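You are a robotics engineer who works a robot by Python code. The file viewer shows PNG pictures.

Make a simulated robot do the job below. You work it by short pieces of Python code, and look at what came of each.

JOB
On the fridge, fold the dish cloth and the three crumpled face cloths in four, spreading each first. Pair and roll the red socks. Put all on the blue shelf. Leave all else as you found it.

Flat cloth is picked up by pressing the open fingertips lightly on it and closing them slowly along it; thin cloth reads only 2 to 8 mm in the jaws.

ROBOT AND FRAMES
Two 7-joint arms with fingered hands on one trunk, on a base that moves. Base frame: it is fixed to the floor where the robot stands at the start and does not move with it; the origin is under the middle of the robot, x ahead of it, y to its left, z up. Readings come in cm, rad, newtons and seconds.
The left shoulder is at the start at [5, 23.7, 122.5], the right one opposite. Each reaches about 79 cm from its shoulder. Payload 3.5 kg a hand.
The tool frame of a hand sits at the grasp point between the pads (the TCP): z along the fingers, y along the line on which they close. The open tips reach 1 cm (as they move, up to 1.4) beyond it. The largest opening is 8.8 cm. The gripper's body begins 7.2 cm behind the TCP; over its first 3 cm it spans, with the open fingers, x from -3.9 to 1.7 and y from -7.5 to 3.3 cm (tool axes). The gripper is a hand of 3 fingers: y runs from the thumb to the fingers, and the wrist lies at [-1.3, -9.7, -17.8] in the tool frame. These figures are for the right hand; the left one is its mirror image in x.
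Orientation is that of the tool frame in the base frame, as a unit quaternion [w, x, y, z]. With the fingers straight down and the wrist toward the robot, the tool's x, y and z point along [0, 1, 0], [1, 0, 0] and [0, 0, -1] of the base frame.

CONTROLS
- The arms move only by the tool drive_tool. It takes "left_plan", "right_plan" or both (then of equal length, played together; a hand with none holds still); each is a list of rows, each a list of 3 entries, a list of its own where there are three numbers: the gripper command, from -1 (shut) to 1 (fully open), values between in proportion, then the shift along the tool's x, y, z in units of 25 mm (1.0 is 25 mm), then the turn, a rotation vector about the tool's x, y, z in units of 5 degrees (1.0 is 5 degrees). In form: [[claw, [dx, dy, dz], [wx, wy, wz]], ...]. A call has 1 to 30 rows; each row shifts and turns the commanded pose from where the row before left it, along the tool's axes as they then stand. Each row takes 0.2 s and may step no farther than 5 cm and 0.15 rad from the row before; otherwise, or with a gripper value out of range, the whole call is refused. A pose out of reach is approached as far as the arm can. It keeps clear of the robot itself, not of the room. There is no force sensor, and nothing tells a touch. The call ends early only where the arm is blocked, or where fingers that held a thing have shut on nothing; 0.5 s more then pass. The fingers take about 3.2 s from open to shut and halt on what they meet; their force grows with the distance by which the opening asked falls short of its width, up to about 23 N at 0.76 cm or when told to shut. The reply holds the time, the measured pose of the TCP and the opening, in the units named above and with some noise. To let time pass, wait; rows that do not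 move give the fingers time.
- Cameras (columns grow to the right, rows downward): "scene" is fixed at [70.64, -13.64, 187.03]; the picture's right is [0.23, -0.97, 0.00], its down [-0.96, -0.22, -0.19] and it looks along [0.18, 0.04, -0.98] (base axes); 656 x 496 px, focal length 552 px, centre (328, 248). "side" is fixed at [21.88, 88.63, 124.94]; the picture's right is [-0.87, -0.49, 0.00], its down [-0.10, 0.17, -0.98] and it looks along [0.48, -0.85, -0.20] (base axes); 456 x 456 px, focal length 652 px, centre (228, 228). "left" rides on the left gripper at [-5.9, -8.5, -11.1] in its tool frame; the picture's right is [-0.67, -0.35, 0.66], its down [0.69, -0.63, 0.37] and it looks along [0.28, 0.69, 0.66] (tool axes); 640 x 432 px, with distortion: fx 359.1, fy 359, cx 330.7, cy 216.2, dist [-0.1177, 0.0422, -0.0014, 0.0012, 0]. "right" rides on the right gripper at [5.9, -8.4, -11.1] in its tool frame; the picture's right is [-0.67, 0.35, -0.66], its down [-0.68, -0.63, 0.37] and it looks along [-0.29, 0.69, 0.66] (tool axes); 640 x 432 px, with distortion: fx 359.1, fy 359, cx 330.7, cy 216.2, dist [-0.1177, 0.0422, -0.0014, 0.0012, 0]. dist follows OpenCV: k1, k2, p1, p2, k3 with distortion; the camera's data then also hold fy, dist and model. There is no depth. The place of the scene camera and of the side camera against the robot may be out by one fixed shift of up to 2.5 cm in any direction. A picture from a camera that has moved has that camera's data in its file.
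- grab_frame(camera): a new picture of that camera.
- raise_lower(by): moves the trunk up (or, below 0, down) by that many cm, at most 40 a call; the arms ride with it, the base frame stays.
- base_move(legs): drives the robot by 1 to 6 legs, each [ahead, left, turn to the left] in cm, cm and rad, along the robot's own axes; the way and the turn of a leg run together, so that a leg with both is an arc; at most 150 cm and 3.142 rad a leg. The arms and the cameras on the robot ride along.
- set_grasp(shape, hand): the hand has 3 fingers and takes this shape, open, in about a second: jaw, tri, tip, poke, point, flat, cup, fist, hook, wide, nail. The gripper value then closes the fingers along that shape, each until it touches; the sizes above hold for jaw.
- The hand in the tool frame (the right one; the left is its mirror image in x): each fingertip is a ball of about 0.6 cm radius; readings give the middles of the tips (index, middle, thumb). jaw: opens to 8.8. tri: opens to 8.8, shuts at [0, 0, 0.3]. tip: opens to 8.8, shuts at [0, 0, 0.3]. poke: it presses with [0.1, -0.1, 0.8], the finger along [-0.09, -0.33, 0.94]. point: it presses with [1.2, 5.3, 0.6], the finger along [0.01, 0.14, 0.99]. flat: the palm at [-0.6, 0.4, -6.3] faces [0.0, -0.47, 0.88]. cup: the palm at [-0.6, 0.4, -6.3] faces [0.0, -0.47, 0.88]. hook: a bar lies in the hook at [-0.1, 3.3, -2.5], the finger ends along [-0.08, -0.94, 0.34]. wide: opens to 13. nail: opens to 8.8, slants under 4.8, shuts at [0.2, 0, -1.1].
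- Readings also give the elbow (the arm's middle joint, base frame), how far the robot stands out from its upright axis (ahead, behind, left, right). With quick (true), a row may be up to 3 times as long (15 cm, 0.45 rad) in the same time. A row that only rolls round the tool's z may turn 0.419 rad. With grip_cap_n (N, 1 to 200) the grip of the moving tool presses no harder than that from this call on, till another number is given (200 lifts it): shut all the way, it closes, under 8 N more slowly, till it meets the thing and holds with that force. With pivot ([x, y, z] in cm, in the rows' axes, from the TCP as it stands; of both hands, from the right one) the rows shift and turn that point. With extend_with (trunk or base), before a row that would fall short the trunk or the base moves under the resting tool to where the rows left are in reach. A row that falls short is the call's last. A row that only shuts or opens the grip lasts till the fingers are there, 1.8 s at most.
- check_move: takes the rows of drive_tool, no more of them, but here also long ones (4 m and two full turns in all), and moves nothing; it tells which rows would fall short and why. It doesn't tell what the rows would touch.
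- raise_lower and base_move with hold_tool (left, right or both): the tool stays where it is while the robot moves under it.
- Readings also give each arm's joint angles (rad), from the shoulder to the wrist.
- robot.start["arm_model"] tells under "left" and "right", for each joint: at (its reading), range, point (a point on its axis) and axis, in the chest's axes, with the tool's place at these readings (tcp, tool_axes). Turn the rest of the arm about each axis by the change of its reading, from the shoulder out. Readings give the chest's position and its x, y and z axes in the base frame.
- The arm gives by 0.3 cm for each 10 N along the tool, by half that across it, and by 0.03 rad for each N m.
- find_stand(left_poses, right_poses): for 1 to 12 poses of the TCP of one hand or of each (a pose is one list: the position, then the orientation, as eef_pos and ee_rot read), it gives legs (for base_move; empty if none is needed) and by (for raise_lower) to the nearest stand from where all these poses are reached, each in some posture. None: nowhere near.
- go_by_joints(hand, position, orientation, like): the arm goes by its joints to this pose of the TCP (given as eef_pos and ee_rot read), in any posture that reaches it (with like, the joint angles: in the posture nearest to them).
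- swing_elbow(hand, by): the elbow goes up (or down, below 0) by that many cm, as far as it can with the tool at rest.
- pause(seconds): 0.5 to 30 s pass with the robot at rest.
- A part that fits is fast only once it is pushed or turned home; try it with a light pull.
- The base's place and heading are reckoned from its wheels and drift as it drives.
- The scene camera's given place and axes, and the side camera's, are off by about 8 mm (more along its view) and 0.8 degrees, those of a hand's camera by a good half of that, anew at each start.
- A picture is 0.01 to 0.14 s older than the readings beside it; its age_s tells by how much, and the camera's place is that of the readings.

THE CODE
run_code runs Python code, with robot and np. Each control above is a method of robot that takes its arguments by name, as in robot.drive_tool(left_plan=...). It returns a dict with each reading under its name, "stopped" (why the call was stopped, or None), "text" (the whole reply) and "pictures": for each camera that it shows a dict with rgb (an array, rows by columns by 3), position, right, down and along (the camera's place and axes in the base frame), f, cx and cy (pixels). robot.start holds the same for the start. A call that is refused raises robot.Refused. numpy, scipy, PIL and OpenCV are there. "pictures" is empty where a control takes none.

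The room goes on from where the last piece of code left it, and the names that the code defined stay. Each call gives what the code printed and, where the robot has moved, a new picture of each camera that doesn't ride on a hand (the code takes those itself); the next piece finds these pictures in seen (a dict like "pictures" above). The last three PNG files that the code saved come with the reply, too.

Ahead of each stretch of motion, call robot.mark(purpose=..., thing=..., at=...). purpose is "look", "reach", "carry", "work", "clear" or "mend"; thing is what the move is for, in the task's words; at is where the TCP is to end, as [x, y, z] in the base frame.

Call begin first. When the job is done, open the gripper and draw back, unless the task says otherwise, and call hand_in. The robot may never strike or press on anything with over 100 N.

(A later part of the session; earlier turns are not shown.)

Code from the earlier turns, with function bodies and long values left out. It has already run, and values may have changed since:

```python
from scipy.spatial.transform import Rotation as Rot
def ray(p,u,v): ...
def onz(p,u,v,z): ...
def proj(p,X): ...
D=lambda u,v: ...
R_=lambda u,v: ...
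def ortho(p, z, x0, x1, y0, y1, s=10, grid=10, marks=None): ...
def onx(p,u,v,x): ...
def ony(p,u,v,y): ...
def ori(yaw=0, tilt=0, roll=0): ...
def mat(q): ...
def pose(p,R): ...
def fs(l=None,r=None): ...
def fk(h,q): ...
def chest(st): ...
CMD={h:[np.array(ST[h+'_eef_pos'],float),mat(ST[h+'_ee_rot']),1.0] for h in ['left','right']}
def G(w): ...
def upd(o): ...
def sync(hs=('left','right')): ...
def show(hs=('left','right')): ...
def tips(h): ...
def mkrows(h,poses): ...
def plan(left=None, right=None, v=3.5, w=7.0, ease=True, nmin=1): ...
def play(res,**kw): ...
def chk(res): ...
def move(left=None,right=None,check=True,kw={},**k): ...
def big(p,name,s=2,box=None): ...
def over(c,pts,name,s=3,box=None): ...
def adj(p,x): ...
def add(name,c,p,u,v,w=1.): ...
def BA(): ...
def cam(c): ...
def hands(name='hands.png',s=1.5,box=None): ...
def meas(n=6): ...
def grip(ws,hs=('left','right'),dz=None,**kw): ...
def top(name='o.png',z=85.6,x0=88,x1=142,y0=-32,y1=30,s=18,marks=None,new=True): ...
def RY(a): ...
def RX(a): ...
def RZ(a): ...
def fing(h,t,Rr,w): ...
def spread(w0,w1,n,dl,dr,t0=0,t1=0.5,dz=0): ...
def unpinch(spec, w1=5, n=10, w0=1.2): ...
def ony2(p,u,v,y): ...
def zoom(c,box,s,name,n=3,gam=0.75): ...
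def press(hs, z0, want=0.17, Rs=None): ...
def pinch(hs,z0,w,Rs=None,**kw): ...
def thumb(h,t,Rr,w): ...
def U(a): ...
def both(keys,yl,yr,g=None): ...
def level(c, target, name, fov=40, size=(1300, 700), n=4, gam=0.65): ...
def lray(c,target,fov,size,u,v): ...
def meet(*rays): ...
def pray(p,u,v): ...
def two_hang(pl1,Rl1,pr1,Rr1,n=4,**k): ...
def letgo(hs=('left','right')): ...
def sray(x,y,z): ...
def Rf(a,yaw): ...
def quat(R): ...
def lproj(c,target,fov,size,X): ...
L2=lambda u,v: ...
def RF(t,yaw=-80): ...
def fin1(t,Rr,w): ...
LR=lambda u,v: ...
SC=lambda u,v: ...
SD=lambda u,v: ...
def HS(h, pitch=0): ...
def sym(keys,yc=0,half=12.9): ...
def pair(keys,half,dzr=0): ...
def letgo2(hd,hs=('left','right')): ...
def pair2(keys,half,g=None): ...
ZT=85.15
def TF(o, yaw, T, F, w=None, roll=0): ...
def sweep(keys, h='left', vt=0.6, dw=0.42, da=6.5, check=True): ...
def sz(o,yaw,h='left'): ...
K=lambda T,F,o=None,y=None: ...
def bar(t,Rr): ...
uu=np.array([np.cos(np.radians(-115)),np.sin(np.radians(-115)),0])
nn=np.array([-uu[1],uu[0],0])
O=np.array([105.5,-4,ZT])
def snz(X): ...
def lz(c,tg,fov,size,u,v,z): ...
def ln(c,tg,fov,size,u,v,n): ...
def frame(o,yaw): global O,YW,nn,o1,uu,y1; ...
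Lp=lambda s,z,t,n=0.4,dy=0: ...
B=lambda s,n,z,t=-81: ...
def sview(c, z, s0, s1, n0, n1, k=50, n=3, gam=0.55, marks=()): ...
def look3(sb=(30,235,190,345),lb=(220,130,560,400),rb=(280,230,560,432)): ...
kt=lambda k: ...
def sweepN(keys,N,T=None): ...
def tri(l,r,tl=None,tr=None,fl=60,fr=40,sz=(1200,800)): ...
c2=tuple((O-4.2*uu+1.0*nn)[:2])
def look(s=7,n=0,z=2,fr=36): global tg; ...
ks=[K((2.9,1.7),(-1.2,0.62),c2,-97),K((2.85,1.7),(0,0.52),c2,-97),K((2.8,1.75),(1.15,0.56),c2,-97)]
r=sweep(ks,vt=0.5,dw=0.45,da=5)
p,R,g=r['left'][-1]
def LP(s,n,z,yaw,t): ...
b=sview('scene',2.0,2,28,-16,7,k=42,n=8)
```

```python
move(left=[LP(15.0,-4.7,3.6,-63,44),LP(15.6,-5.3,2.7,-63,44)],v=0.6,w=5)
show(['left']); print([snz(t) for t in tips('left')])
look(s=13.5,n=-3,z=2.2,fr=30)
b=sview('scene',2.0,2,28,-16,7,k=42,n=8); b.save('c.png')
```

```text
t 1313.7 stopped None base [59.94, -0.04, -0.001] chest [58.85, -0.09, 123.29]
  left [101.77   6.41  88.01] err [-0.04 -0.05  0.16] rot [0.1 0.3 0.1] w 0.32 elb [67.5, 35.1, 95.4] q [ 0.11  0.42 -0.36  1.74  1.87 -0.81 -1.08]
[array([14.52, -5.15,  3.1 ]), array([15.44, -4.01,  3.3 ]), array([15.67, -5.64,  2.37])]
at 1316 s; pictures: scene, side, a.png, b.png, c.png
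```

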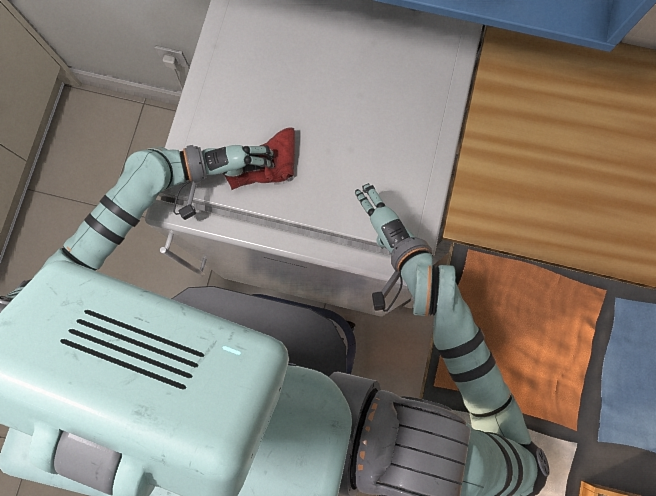

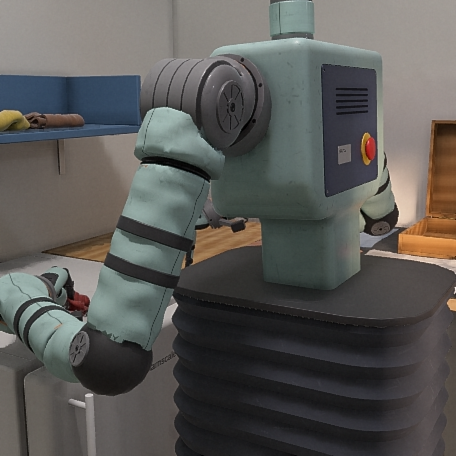

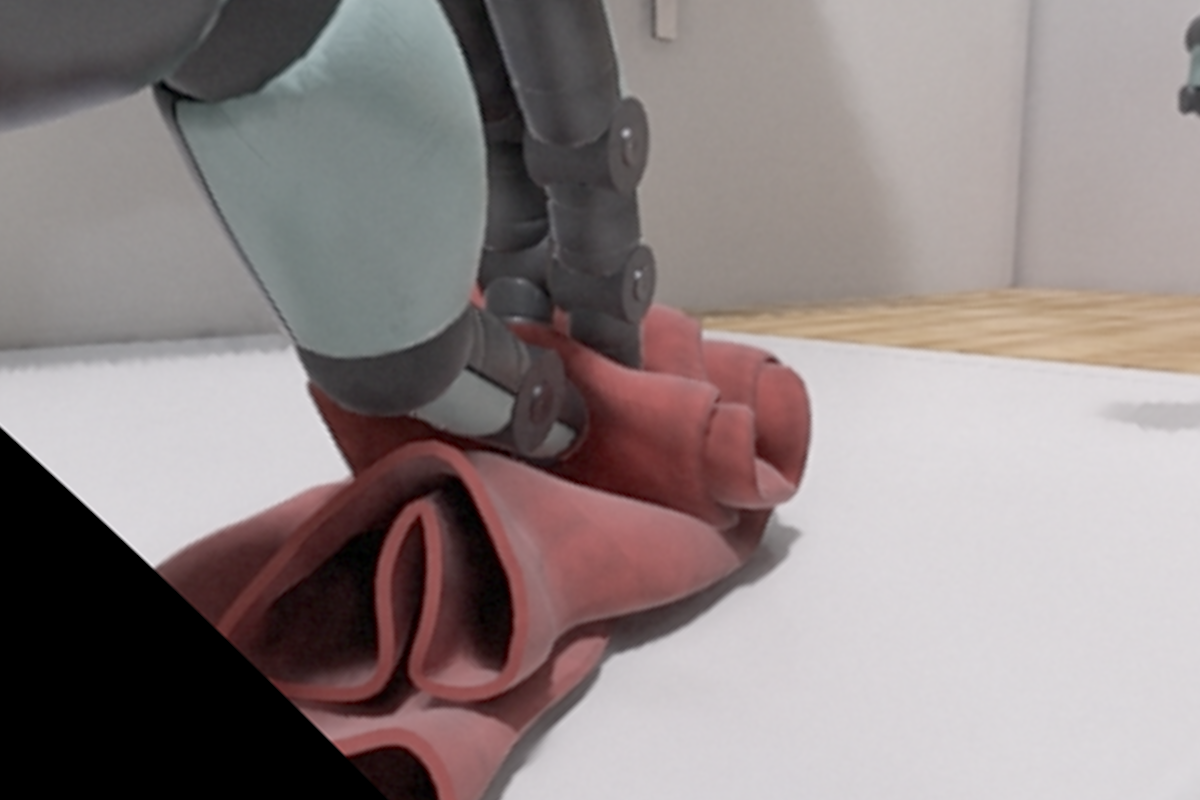

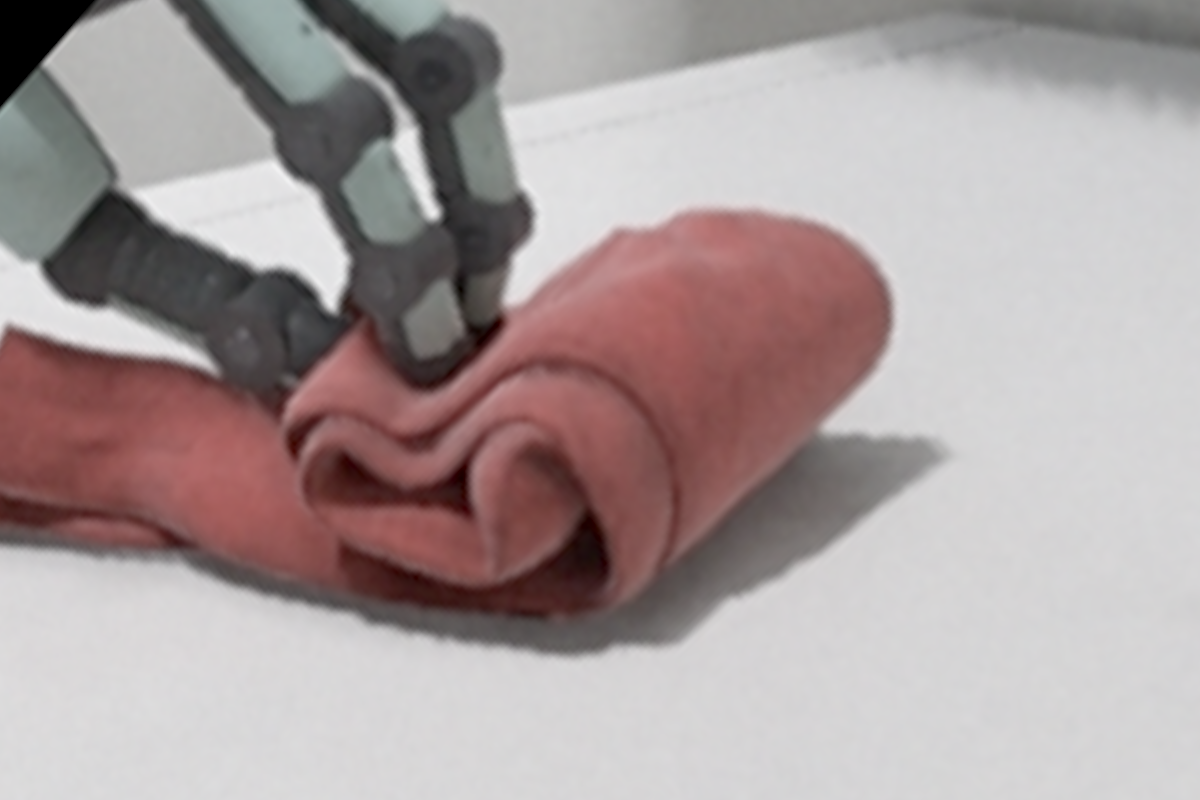

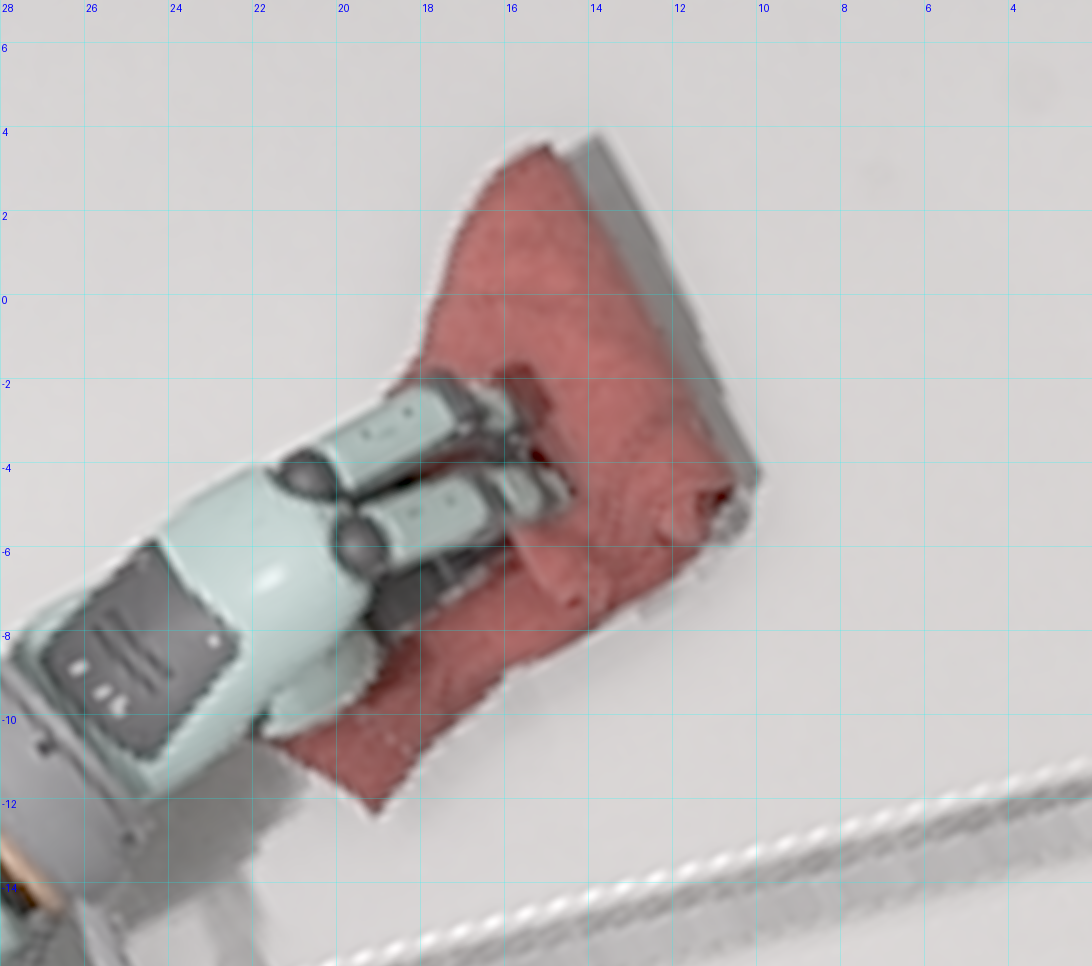

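```python
c3=tuple((O-15.6*uu-5.3*nn)[:2])
robot.mark(purpose='reach',thing='red socks',at=list(O-uu*13-nn*2.5+[0,0,5.5]))
ks=[K((0.35,2.25),(-0.75,3.3),c3,-63),K((1.5,2.4),(-1.0,3.2),c3,-63),K((2.4,3.8),(-1.1,3.1),c3,-64),K((1.6,5.6),(-1.5,3.9),c3,-66),K((0.2,6.8),(-3.2,5.8),c3,-69),K((-1.6,7.0),(-6.2,5.4),c3,-73)]
kk=kt(ks[0]); print(kk[0]-CMD['left'][0],np.degrees(Rot.from_matrix(kk[1]@CMD['left'][1].T).magnitude()))
r=sweep(ks,vt=0.6,da=6.5)
play(r); show(['left']); print([snz(t) for t in tips('left')])
look(s=13.5,n=-3,z=2.2,fr=30)
b=sview('scene',2.0,2,28,-16,7,k=42,n=8); b.save('c.png')
```

```text
[ 0.01 -0.03  0.22] 5.406950623397151
t 1320.7 stopped None base [59.94, -0.04, -0.001] chest [58.95, -0.16, 123.29]
  left [102.96   2.58  91.7 ] err [-0.01 -0.08  0.13] rot [-0.1 -0.   0.1] w 3.48 elb [88.0, 31.0, 106.4] q [ 0.89  0.45 -0.84  1.67  1.55 -1.78  0.39]
[array([10.07, -2.3 ,  5.56]), array([10.82, -1.12,  5.58]), array([14.27, -4.45,  6.97])]
at 1323 s; pictures: scene, side, a.png, b.png, c.png
```

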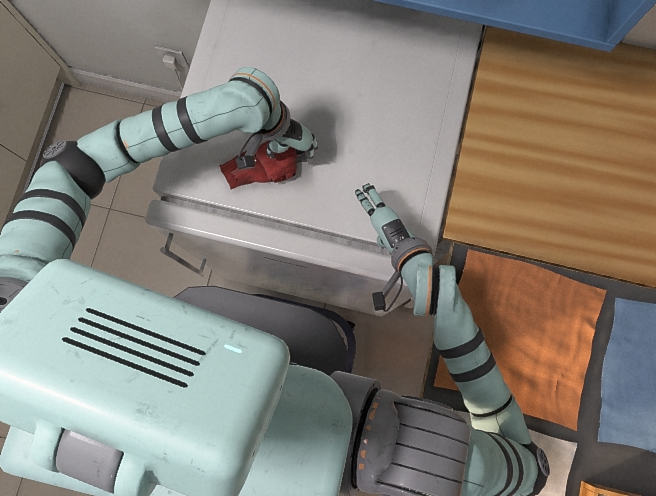

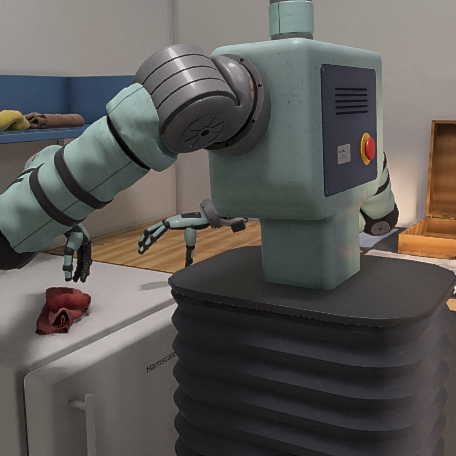

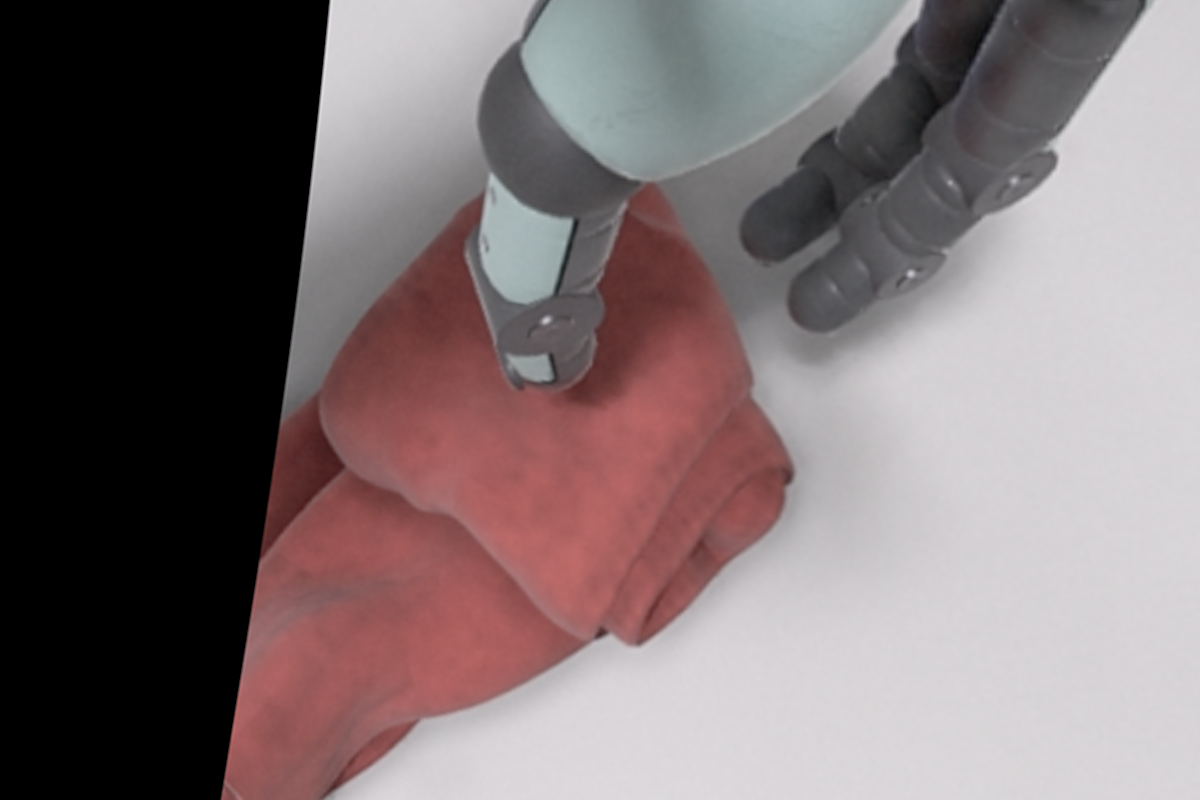

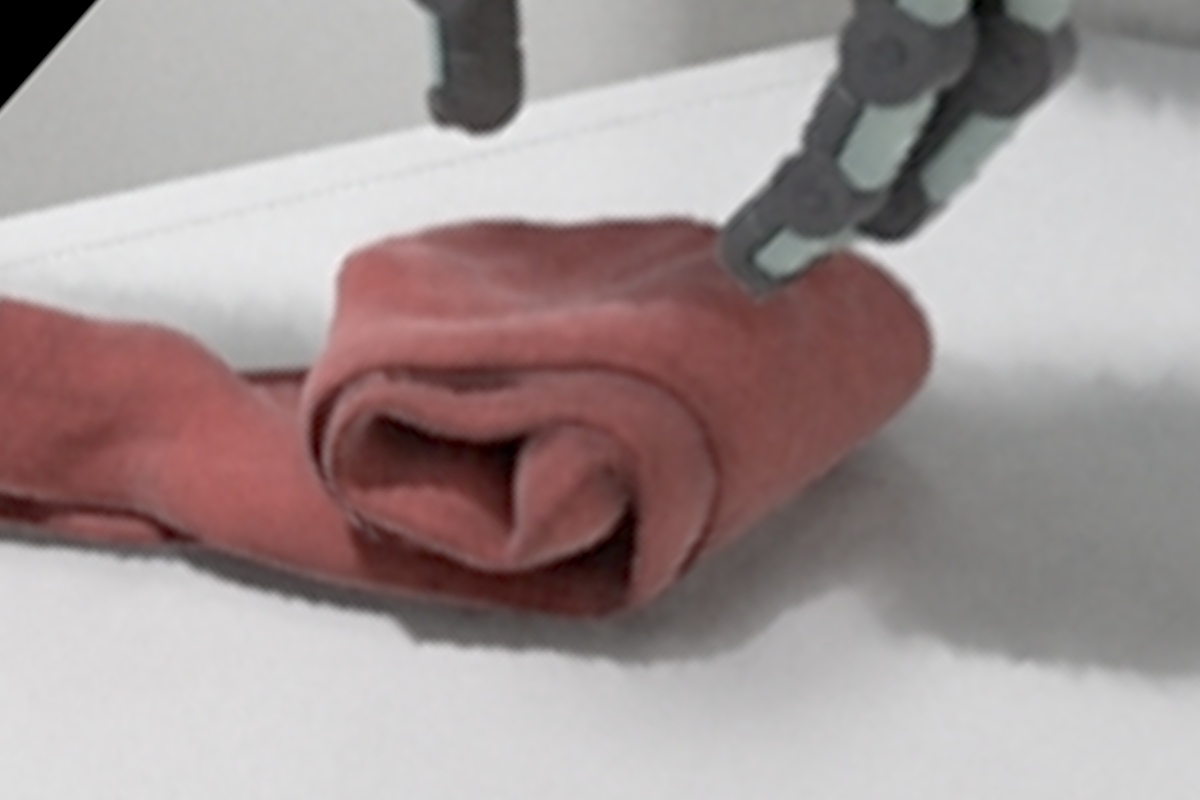

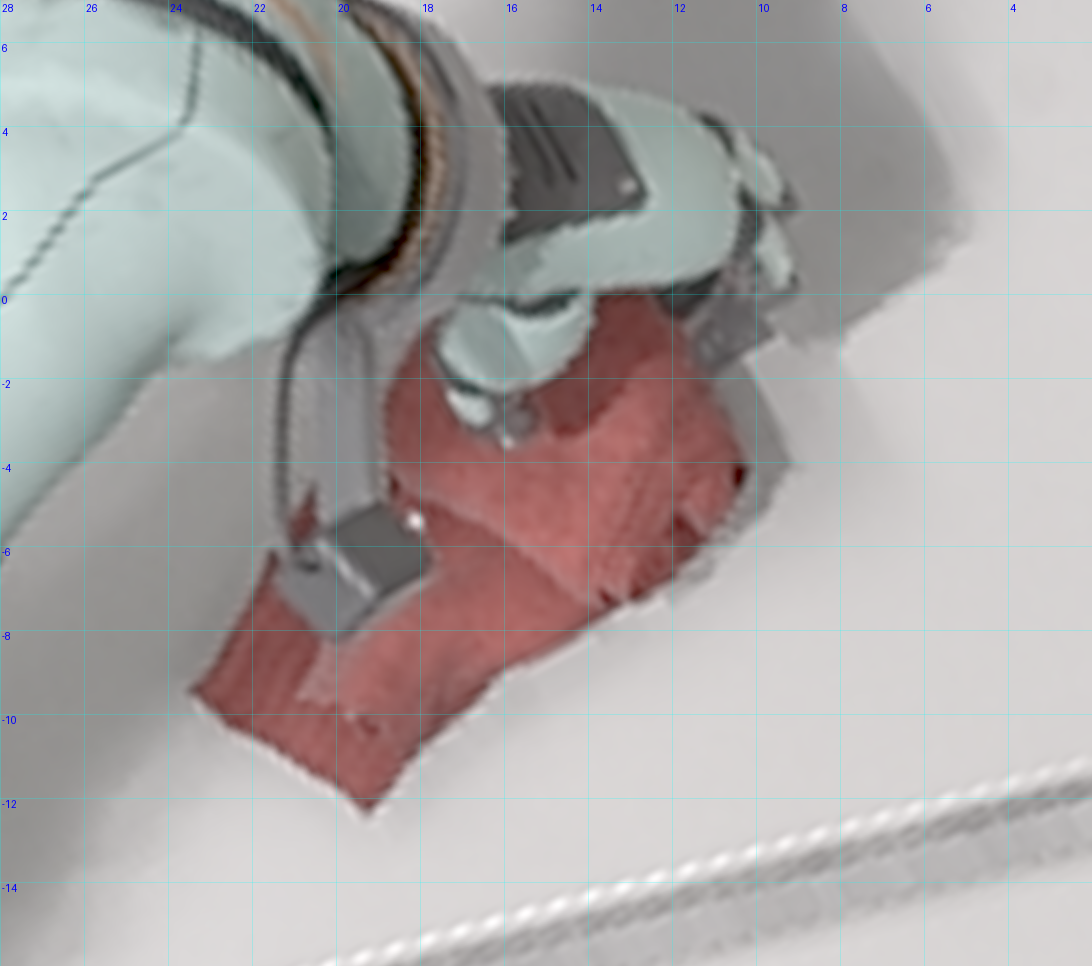

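```python
c4=tuple((O-12.0*uu-1.2*nn)[:2])
u73=np.array([np.cos(np.radians(-73)),np.sin(np.radians(-73))]); c4a=tuple(np.array(c3)+5.5*u73)
ks=[K((3.9,7.0),(-0.7,5.4),c4a,-73),K((3.8,6.0),(-1.7,3.6),c4,-66),K((3.6,4.8),(-1.4,1.3),c4,-63),K((3.5,3.6),(-0.4,0.7),c4,-63),K((3.3,2.7),(1.2,0.7),c4,-63)]
r=sweep(ks,vt=0.65,dw=0.45,da=6)
p,R,g=r['left'][-1]; r['left']+= [(p,R,G(1.0)),(p,R,-1.0)]
robot.mark(purpose='reach',thing='red socks',at=list(p))
play(r); show(['left']); print([snz(t) for t in tips('left')])
look(s=14,n=-3,z=2.2,fr=30)
```

```text
t 1329.5 stopped None base [59.94, -0.04, -0.001] chest [58.96, -0.18, 123.29]
  left [103.79   3.66  87.16] err [-0.01 -0.07  0.13] rot [-0.1  0.   0.1] w 0.84 elb [90.6, 24.5, 108.6] q [ 1.05  0.27 -1.02  1.26  1.64 -2.    0.63]
[array([12.57, -2.73,  1.25]), array([13.76, -1.56,  1.27]), array([13.66, -3.22,  2.38])]
at 1331 s; pictures: scene, side, a.png, b.png, c.png
```

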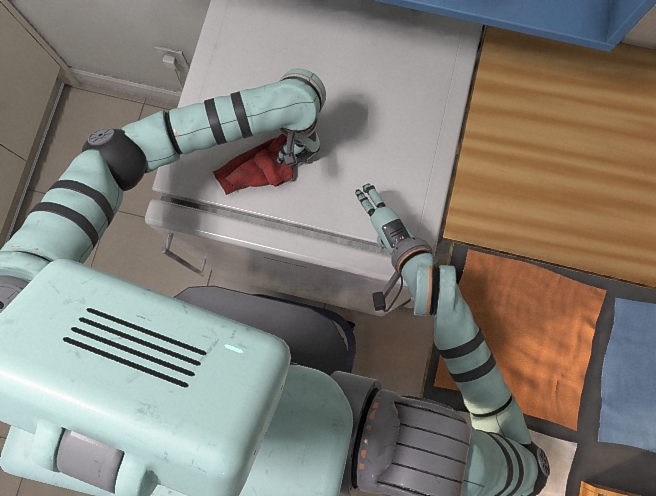

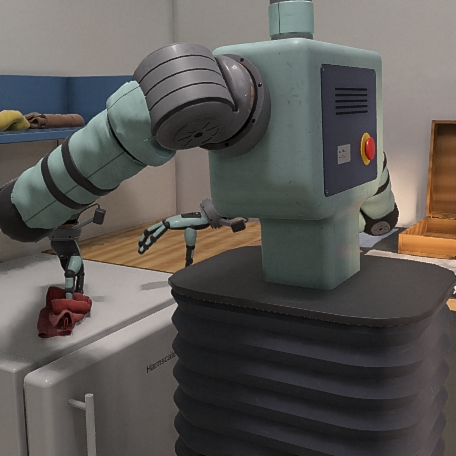

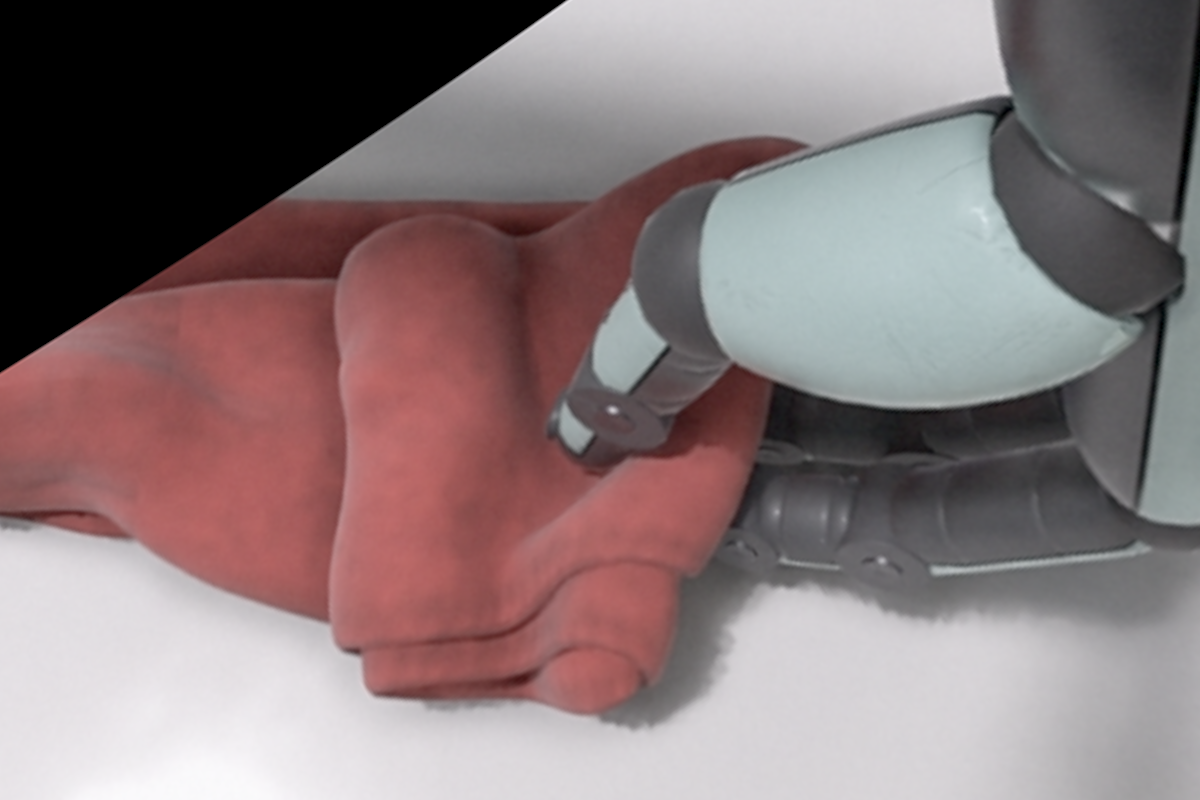

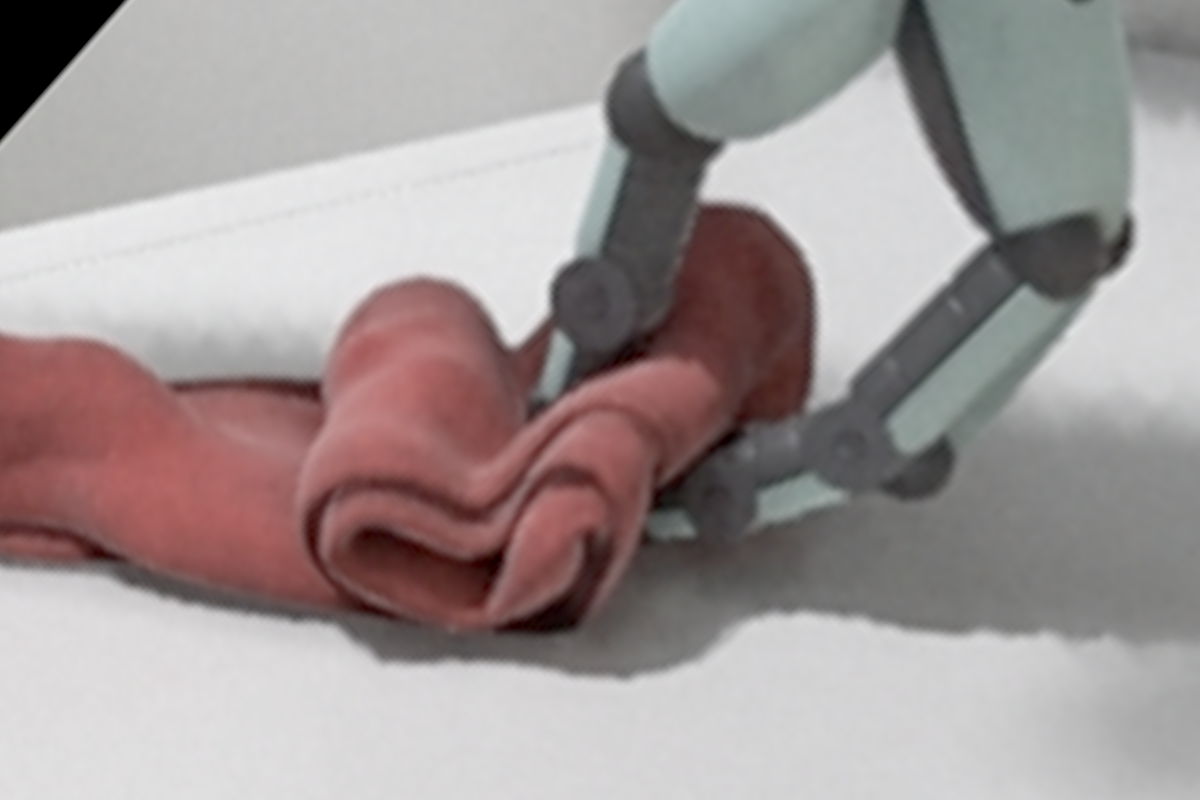

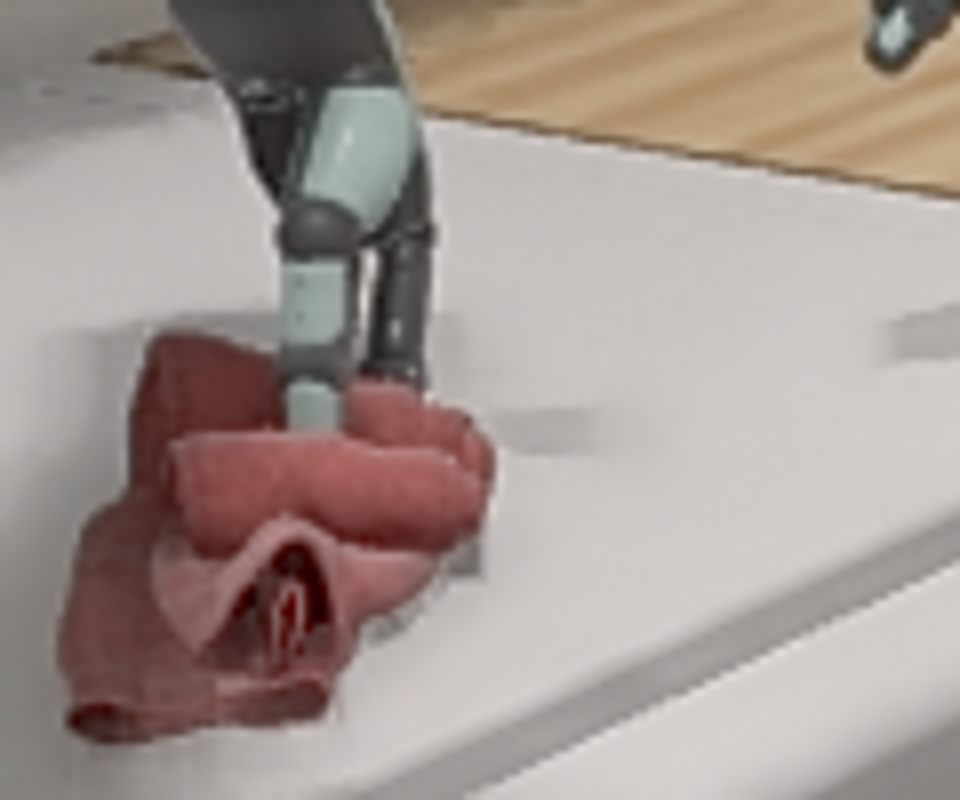

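```python
def LQ(a,l,z,yaw,t):
    d=-np.array([np.cos(np.radians(-61)),np.sin(np.radians(-61)),0]); e=np.array([d[1],-d[0],0])
    return (np.array([*c4,ZT])+d*a+e*l+[0,0,z],ori(yaw,t),None)
print(LQ(2.2,0,1.9,0,0)[0],CMD['left'][0],LQ(2.2,1,1.9,0,0)[0],LQ(14.5,0,0,0,0)[0])
ka=[LQ(3.1,0,4.0,-62,-22),LQ(5.2,-0.1,5.6,-60,3),LQ(8.0,-0.3,5.8,-57,26)]
kb=[LQ(10.4,-0.6,4.9,-55,41),LQ(11.6,-0.8,3.7,-55,44)]
print(chk(plan(ka+kb,v=0.9,w=5)))
robot.mark(purpose='work',thing='red socks',at=list(kb[-1][0]))
move(left=ka,v=0.9,w=5)
show(['left']); print([snz(t) for t in tips('left')])
look(s=17,n=-6.5,z=3,fr=32)
b=sview('scene',2.0,6,32,-19,4,k=42,n=8); b.save('c.png')
```

```text
[103.69   3.79  87.05] [103.8    3.73  87.03] [104.56   4.27  87.05] [97.72 14.55 85.15]
True
t 1337.3 stopped None base [59.94, -0.04, -0.001] chest [58.86, -0.08, 123.29]
  left [100.59   8.6   91.04] err [-0.02 -0.12  0.09] rot [0.1 0.  0. ] w 0.5 elb [70.1, 40.7, 99.0] q [ 0.2   0.65 -0.48  2.04  1.23 -0.86 -0.17]
[array([16.03, -6.7 ,  5.99]), array([17.48, -5.81,  6.01]), array([17.35, -7.7 ,  5.49])]
at 1339 s; pictures: scene, side, a.png, b.png, c.png
```

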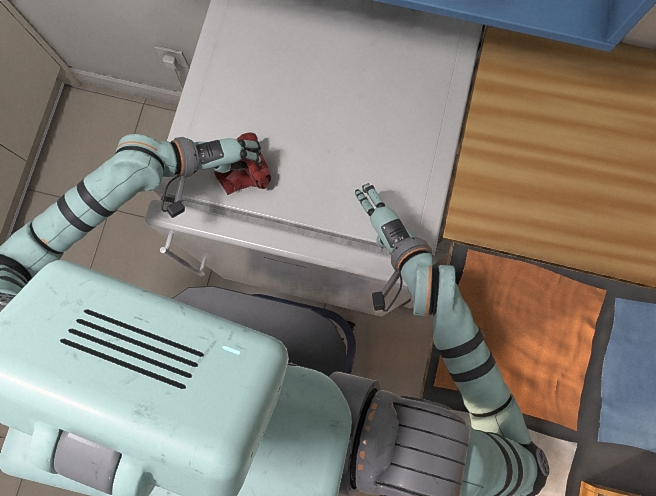

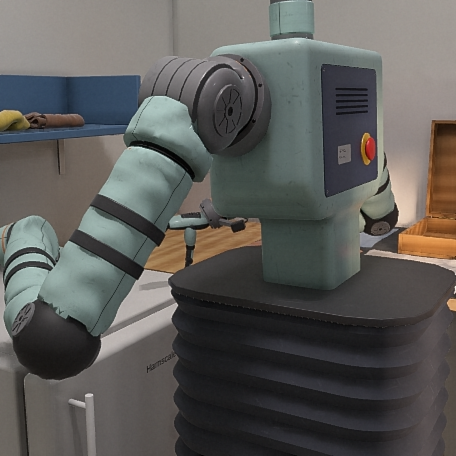

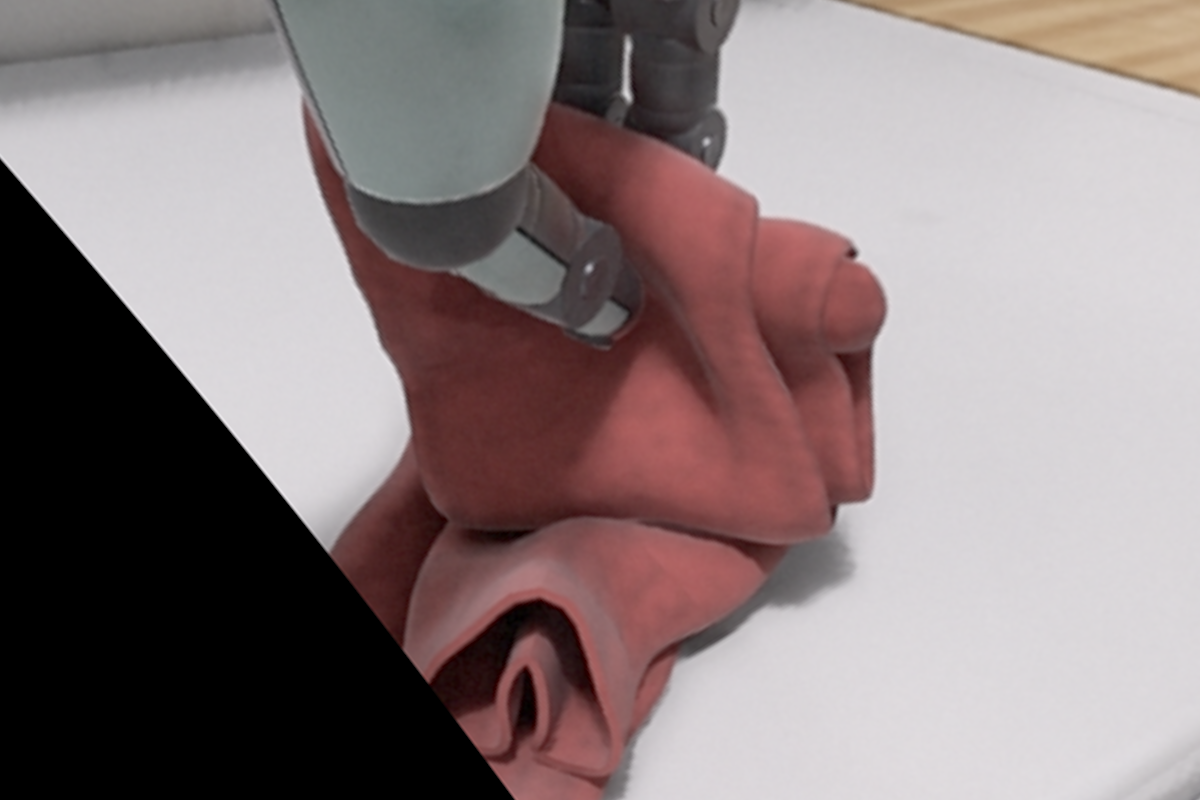

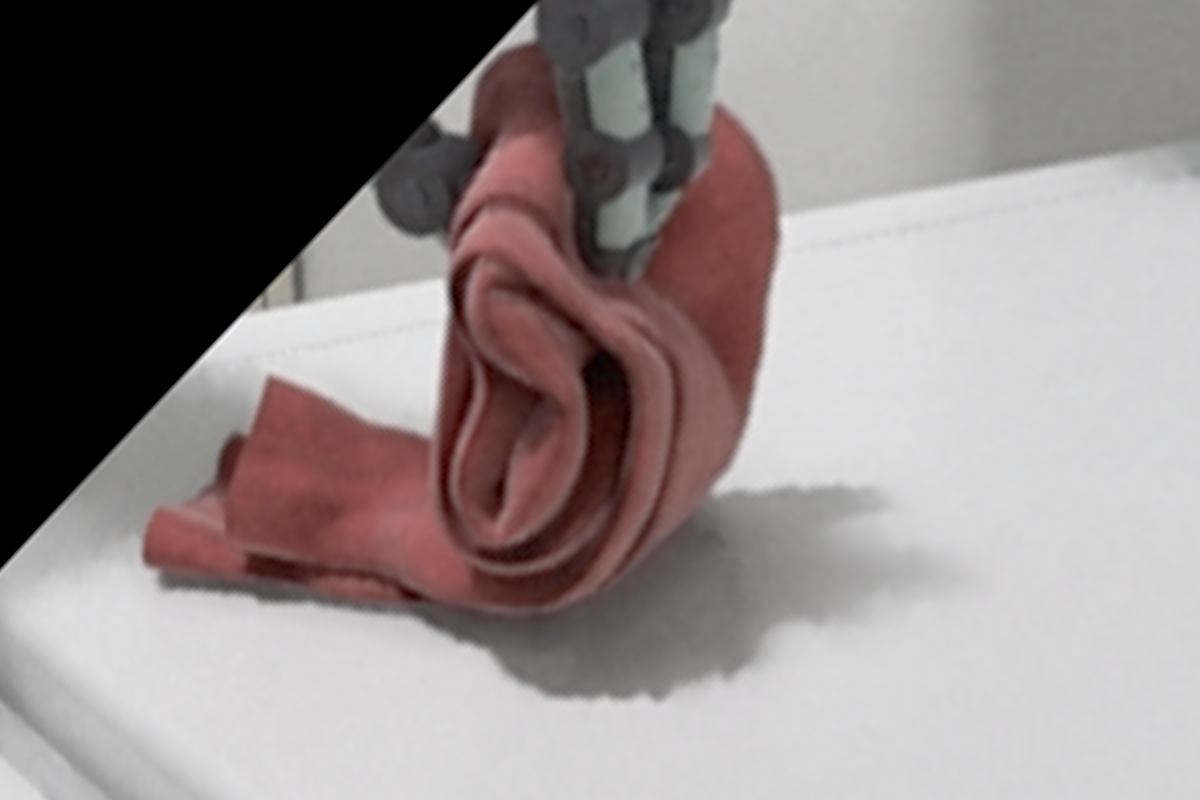

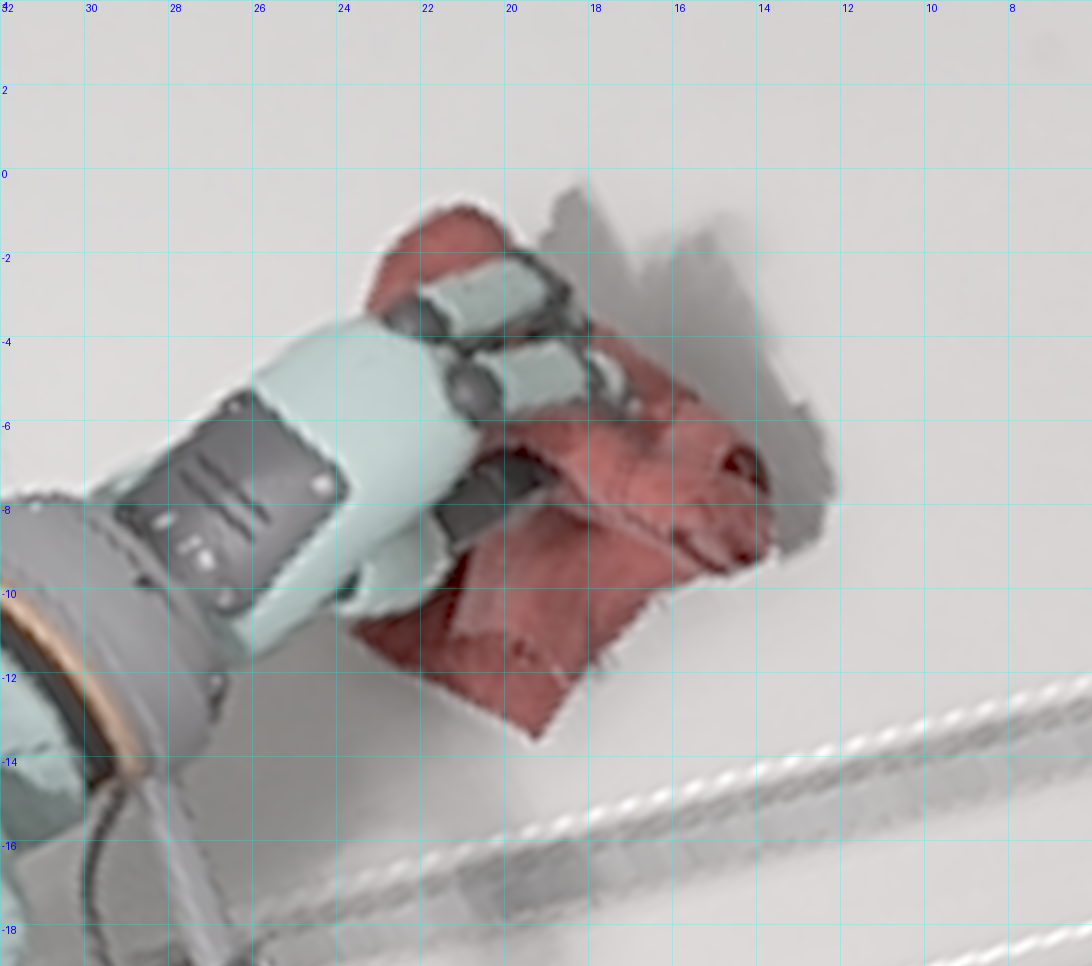

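```python
kb=[LQ(10.4,-0.6,5.0,-55,41),LQ(12.2,-0.8,3.5,-55,44)]
move(left=kb,v=0.7,w=5)
show(['left']); print([snz(t) for t in tips('left')])
look(s=19,n=-8.5,z=2.5,fr=26)
b=sview('scene',2.0,6,32,-19,4,k=42,n=8); b.save('c.png')
```

```text
t 1343.9 stopped None base [59.94, -0.04, -0.001] chest [58.81, -0.06, 123.29]
  left [98.02 12.08 88.82] err [-0.12 -0.07  0.17] rot [0.2 0.3 0.1] w 0.5 elb [62.1, 40.8, 98.0] q [-0.07  0.62 -0.37  1.94  1.92 -0.57 -1.15]
[array([ 18.76, -10.08,   4.11]), array([20.21, -9.31,  4.04]), array([ 19.88, -11.02,   3.13])]
at 1346 s; pictures: scene, side, a.png, b.png, c.png
```

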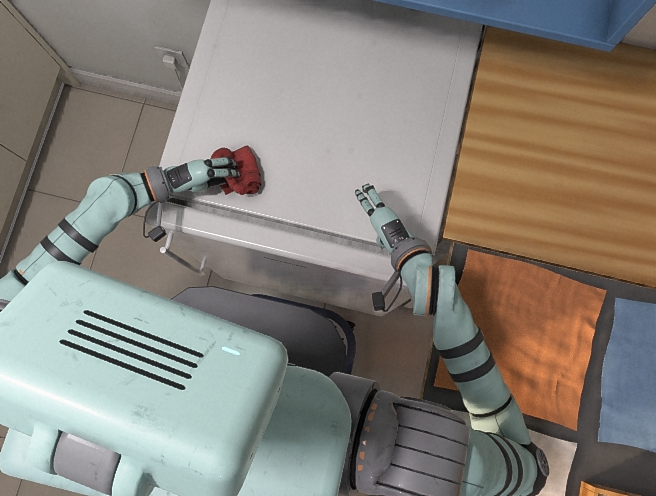

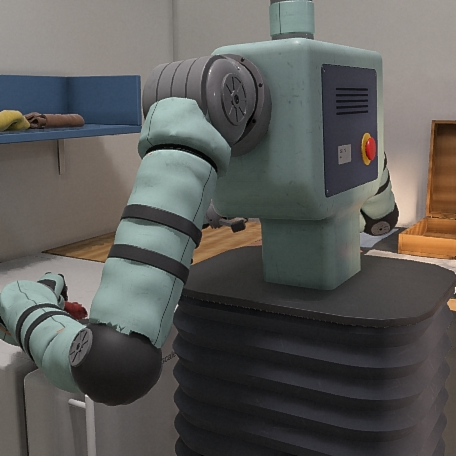

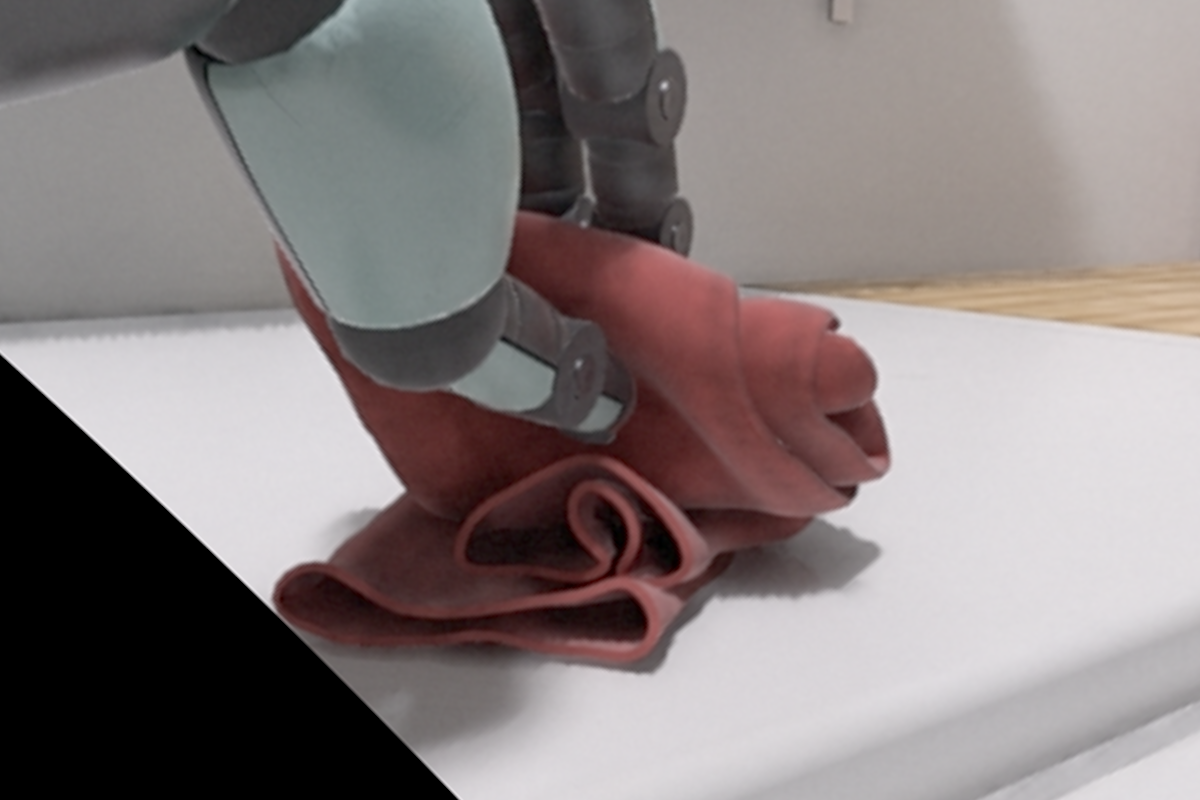

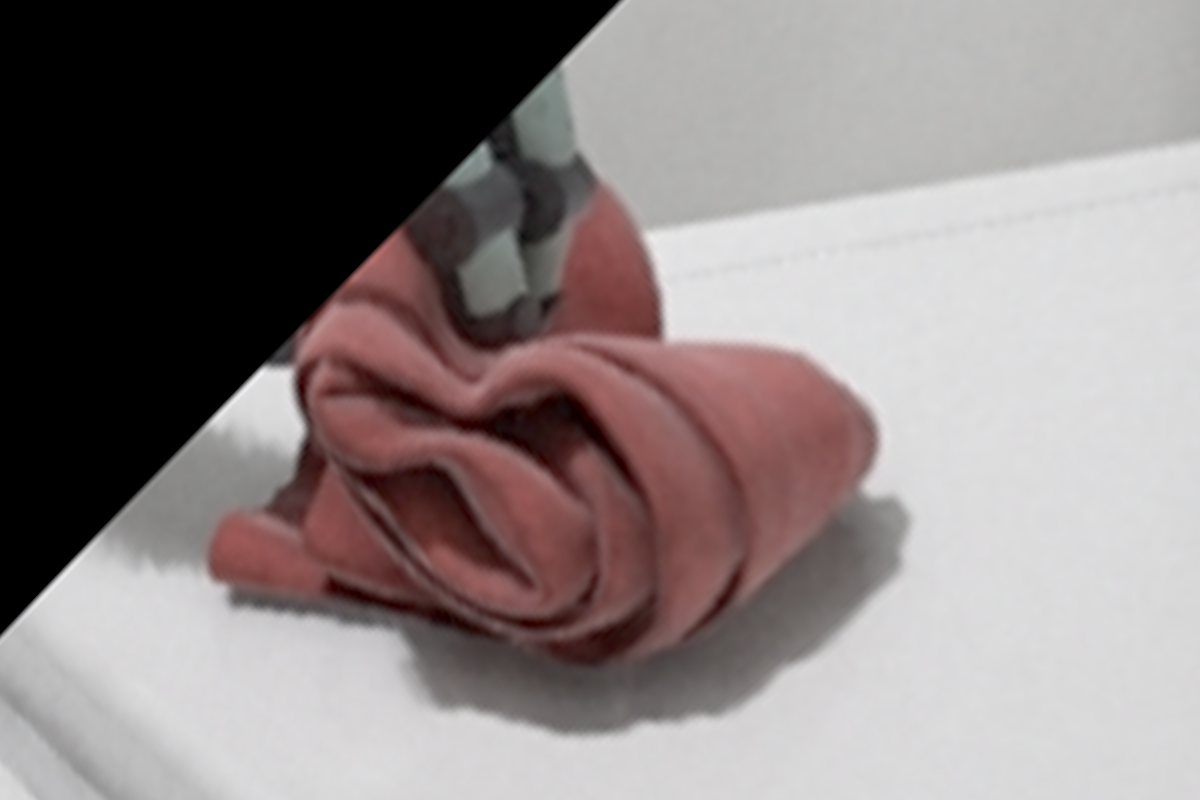

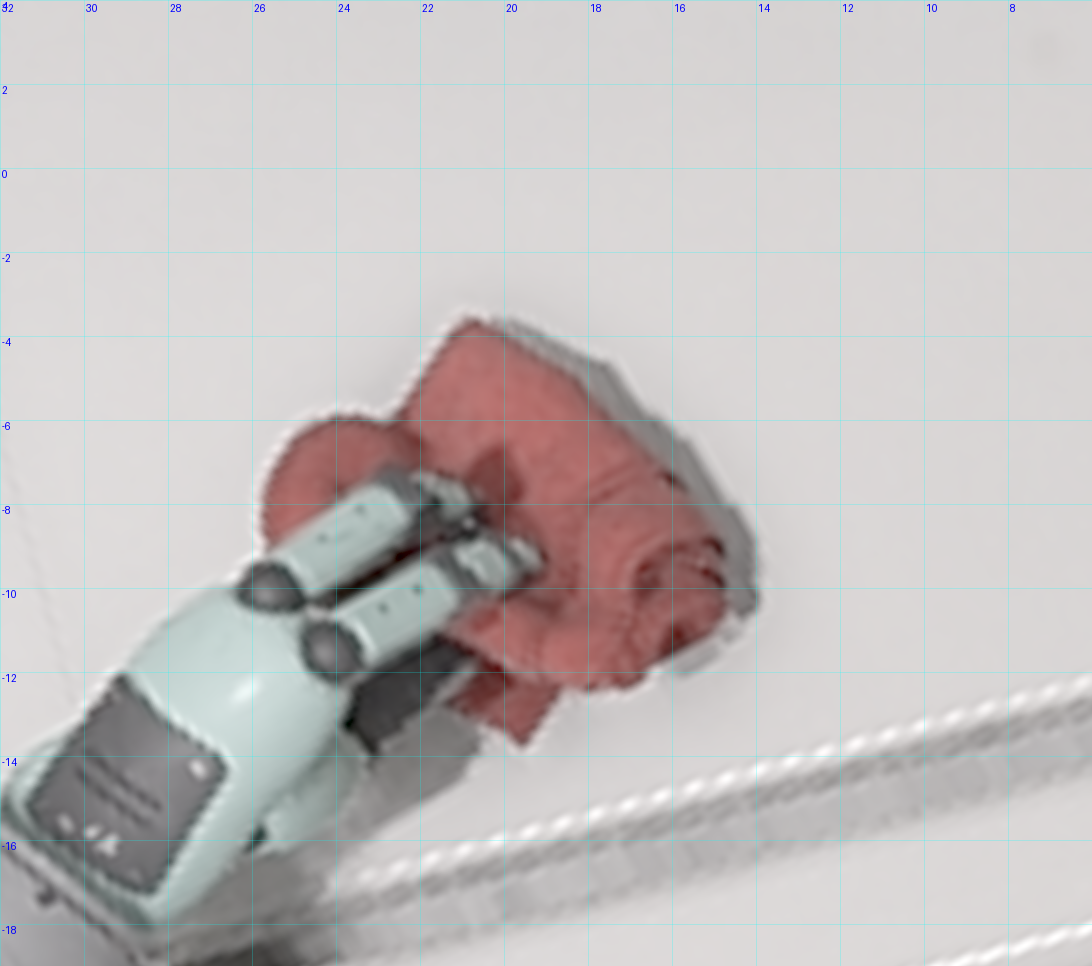

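```python
k=LQ(13.3,-0.9,2.95,-55,44)
move(left=[k],v=0.5,w=5)
c5=tuple(CMD['left'][0][:2])
ks=[K((0.45,2.35),(-0.75,3.45),c5,-55),K((1.6,2.0),(-0.7,3.9),c5,-55),K((3.2,2.2),(-0.3,3.7),c5,-55),K((4.4,3.8),(-0.2,3.6),c5,-55)]
kk=kt(ks[0]); print(kk[0]-CMD['left'][0],np.degrees(Rot.from_matrix(kk[1]@CMD['left'][1].T).magnitude()))
robot.mark(purpose='clear',thing='red socks',at=list(kt(ks[-1])[0]))
r=sweep(ks,vt=0.55,da=6)
play(r); show(['left']); print([snz(t) for t in tips('left')])
look(s=19.5,n=-9,z=2.5,fr=26)
b=sview('scene',2.0,6,32,-19,4,k=42,n=8); b.save('c.png')
```

```text
[-0.01  0.02  0.11] 4.249617555267633
t 1352.4 stopped None base [59.94, -0.04, -0.001] chest [58.92, -0.08, 123.21]
  left [96.25 14.69 89.22] err [-0.07 -0.09  0.14] rot [0.1 0.1 0.3] w 3.24 elb [73.6, 45.4, 104.4] q [ 0.35  0.88 -0.62  2.18  1.24 -1.29  0.37]
[array([ 20.14, -11.41,   3.69]), array([ 21.29, -10.52,   3.61]), array([ 23.39, -14.68,   3.76])]
at 1354 s; pictures: scene, side, a.png, b.png, c.png
```

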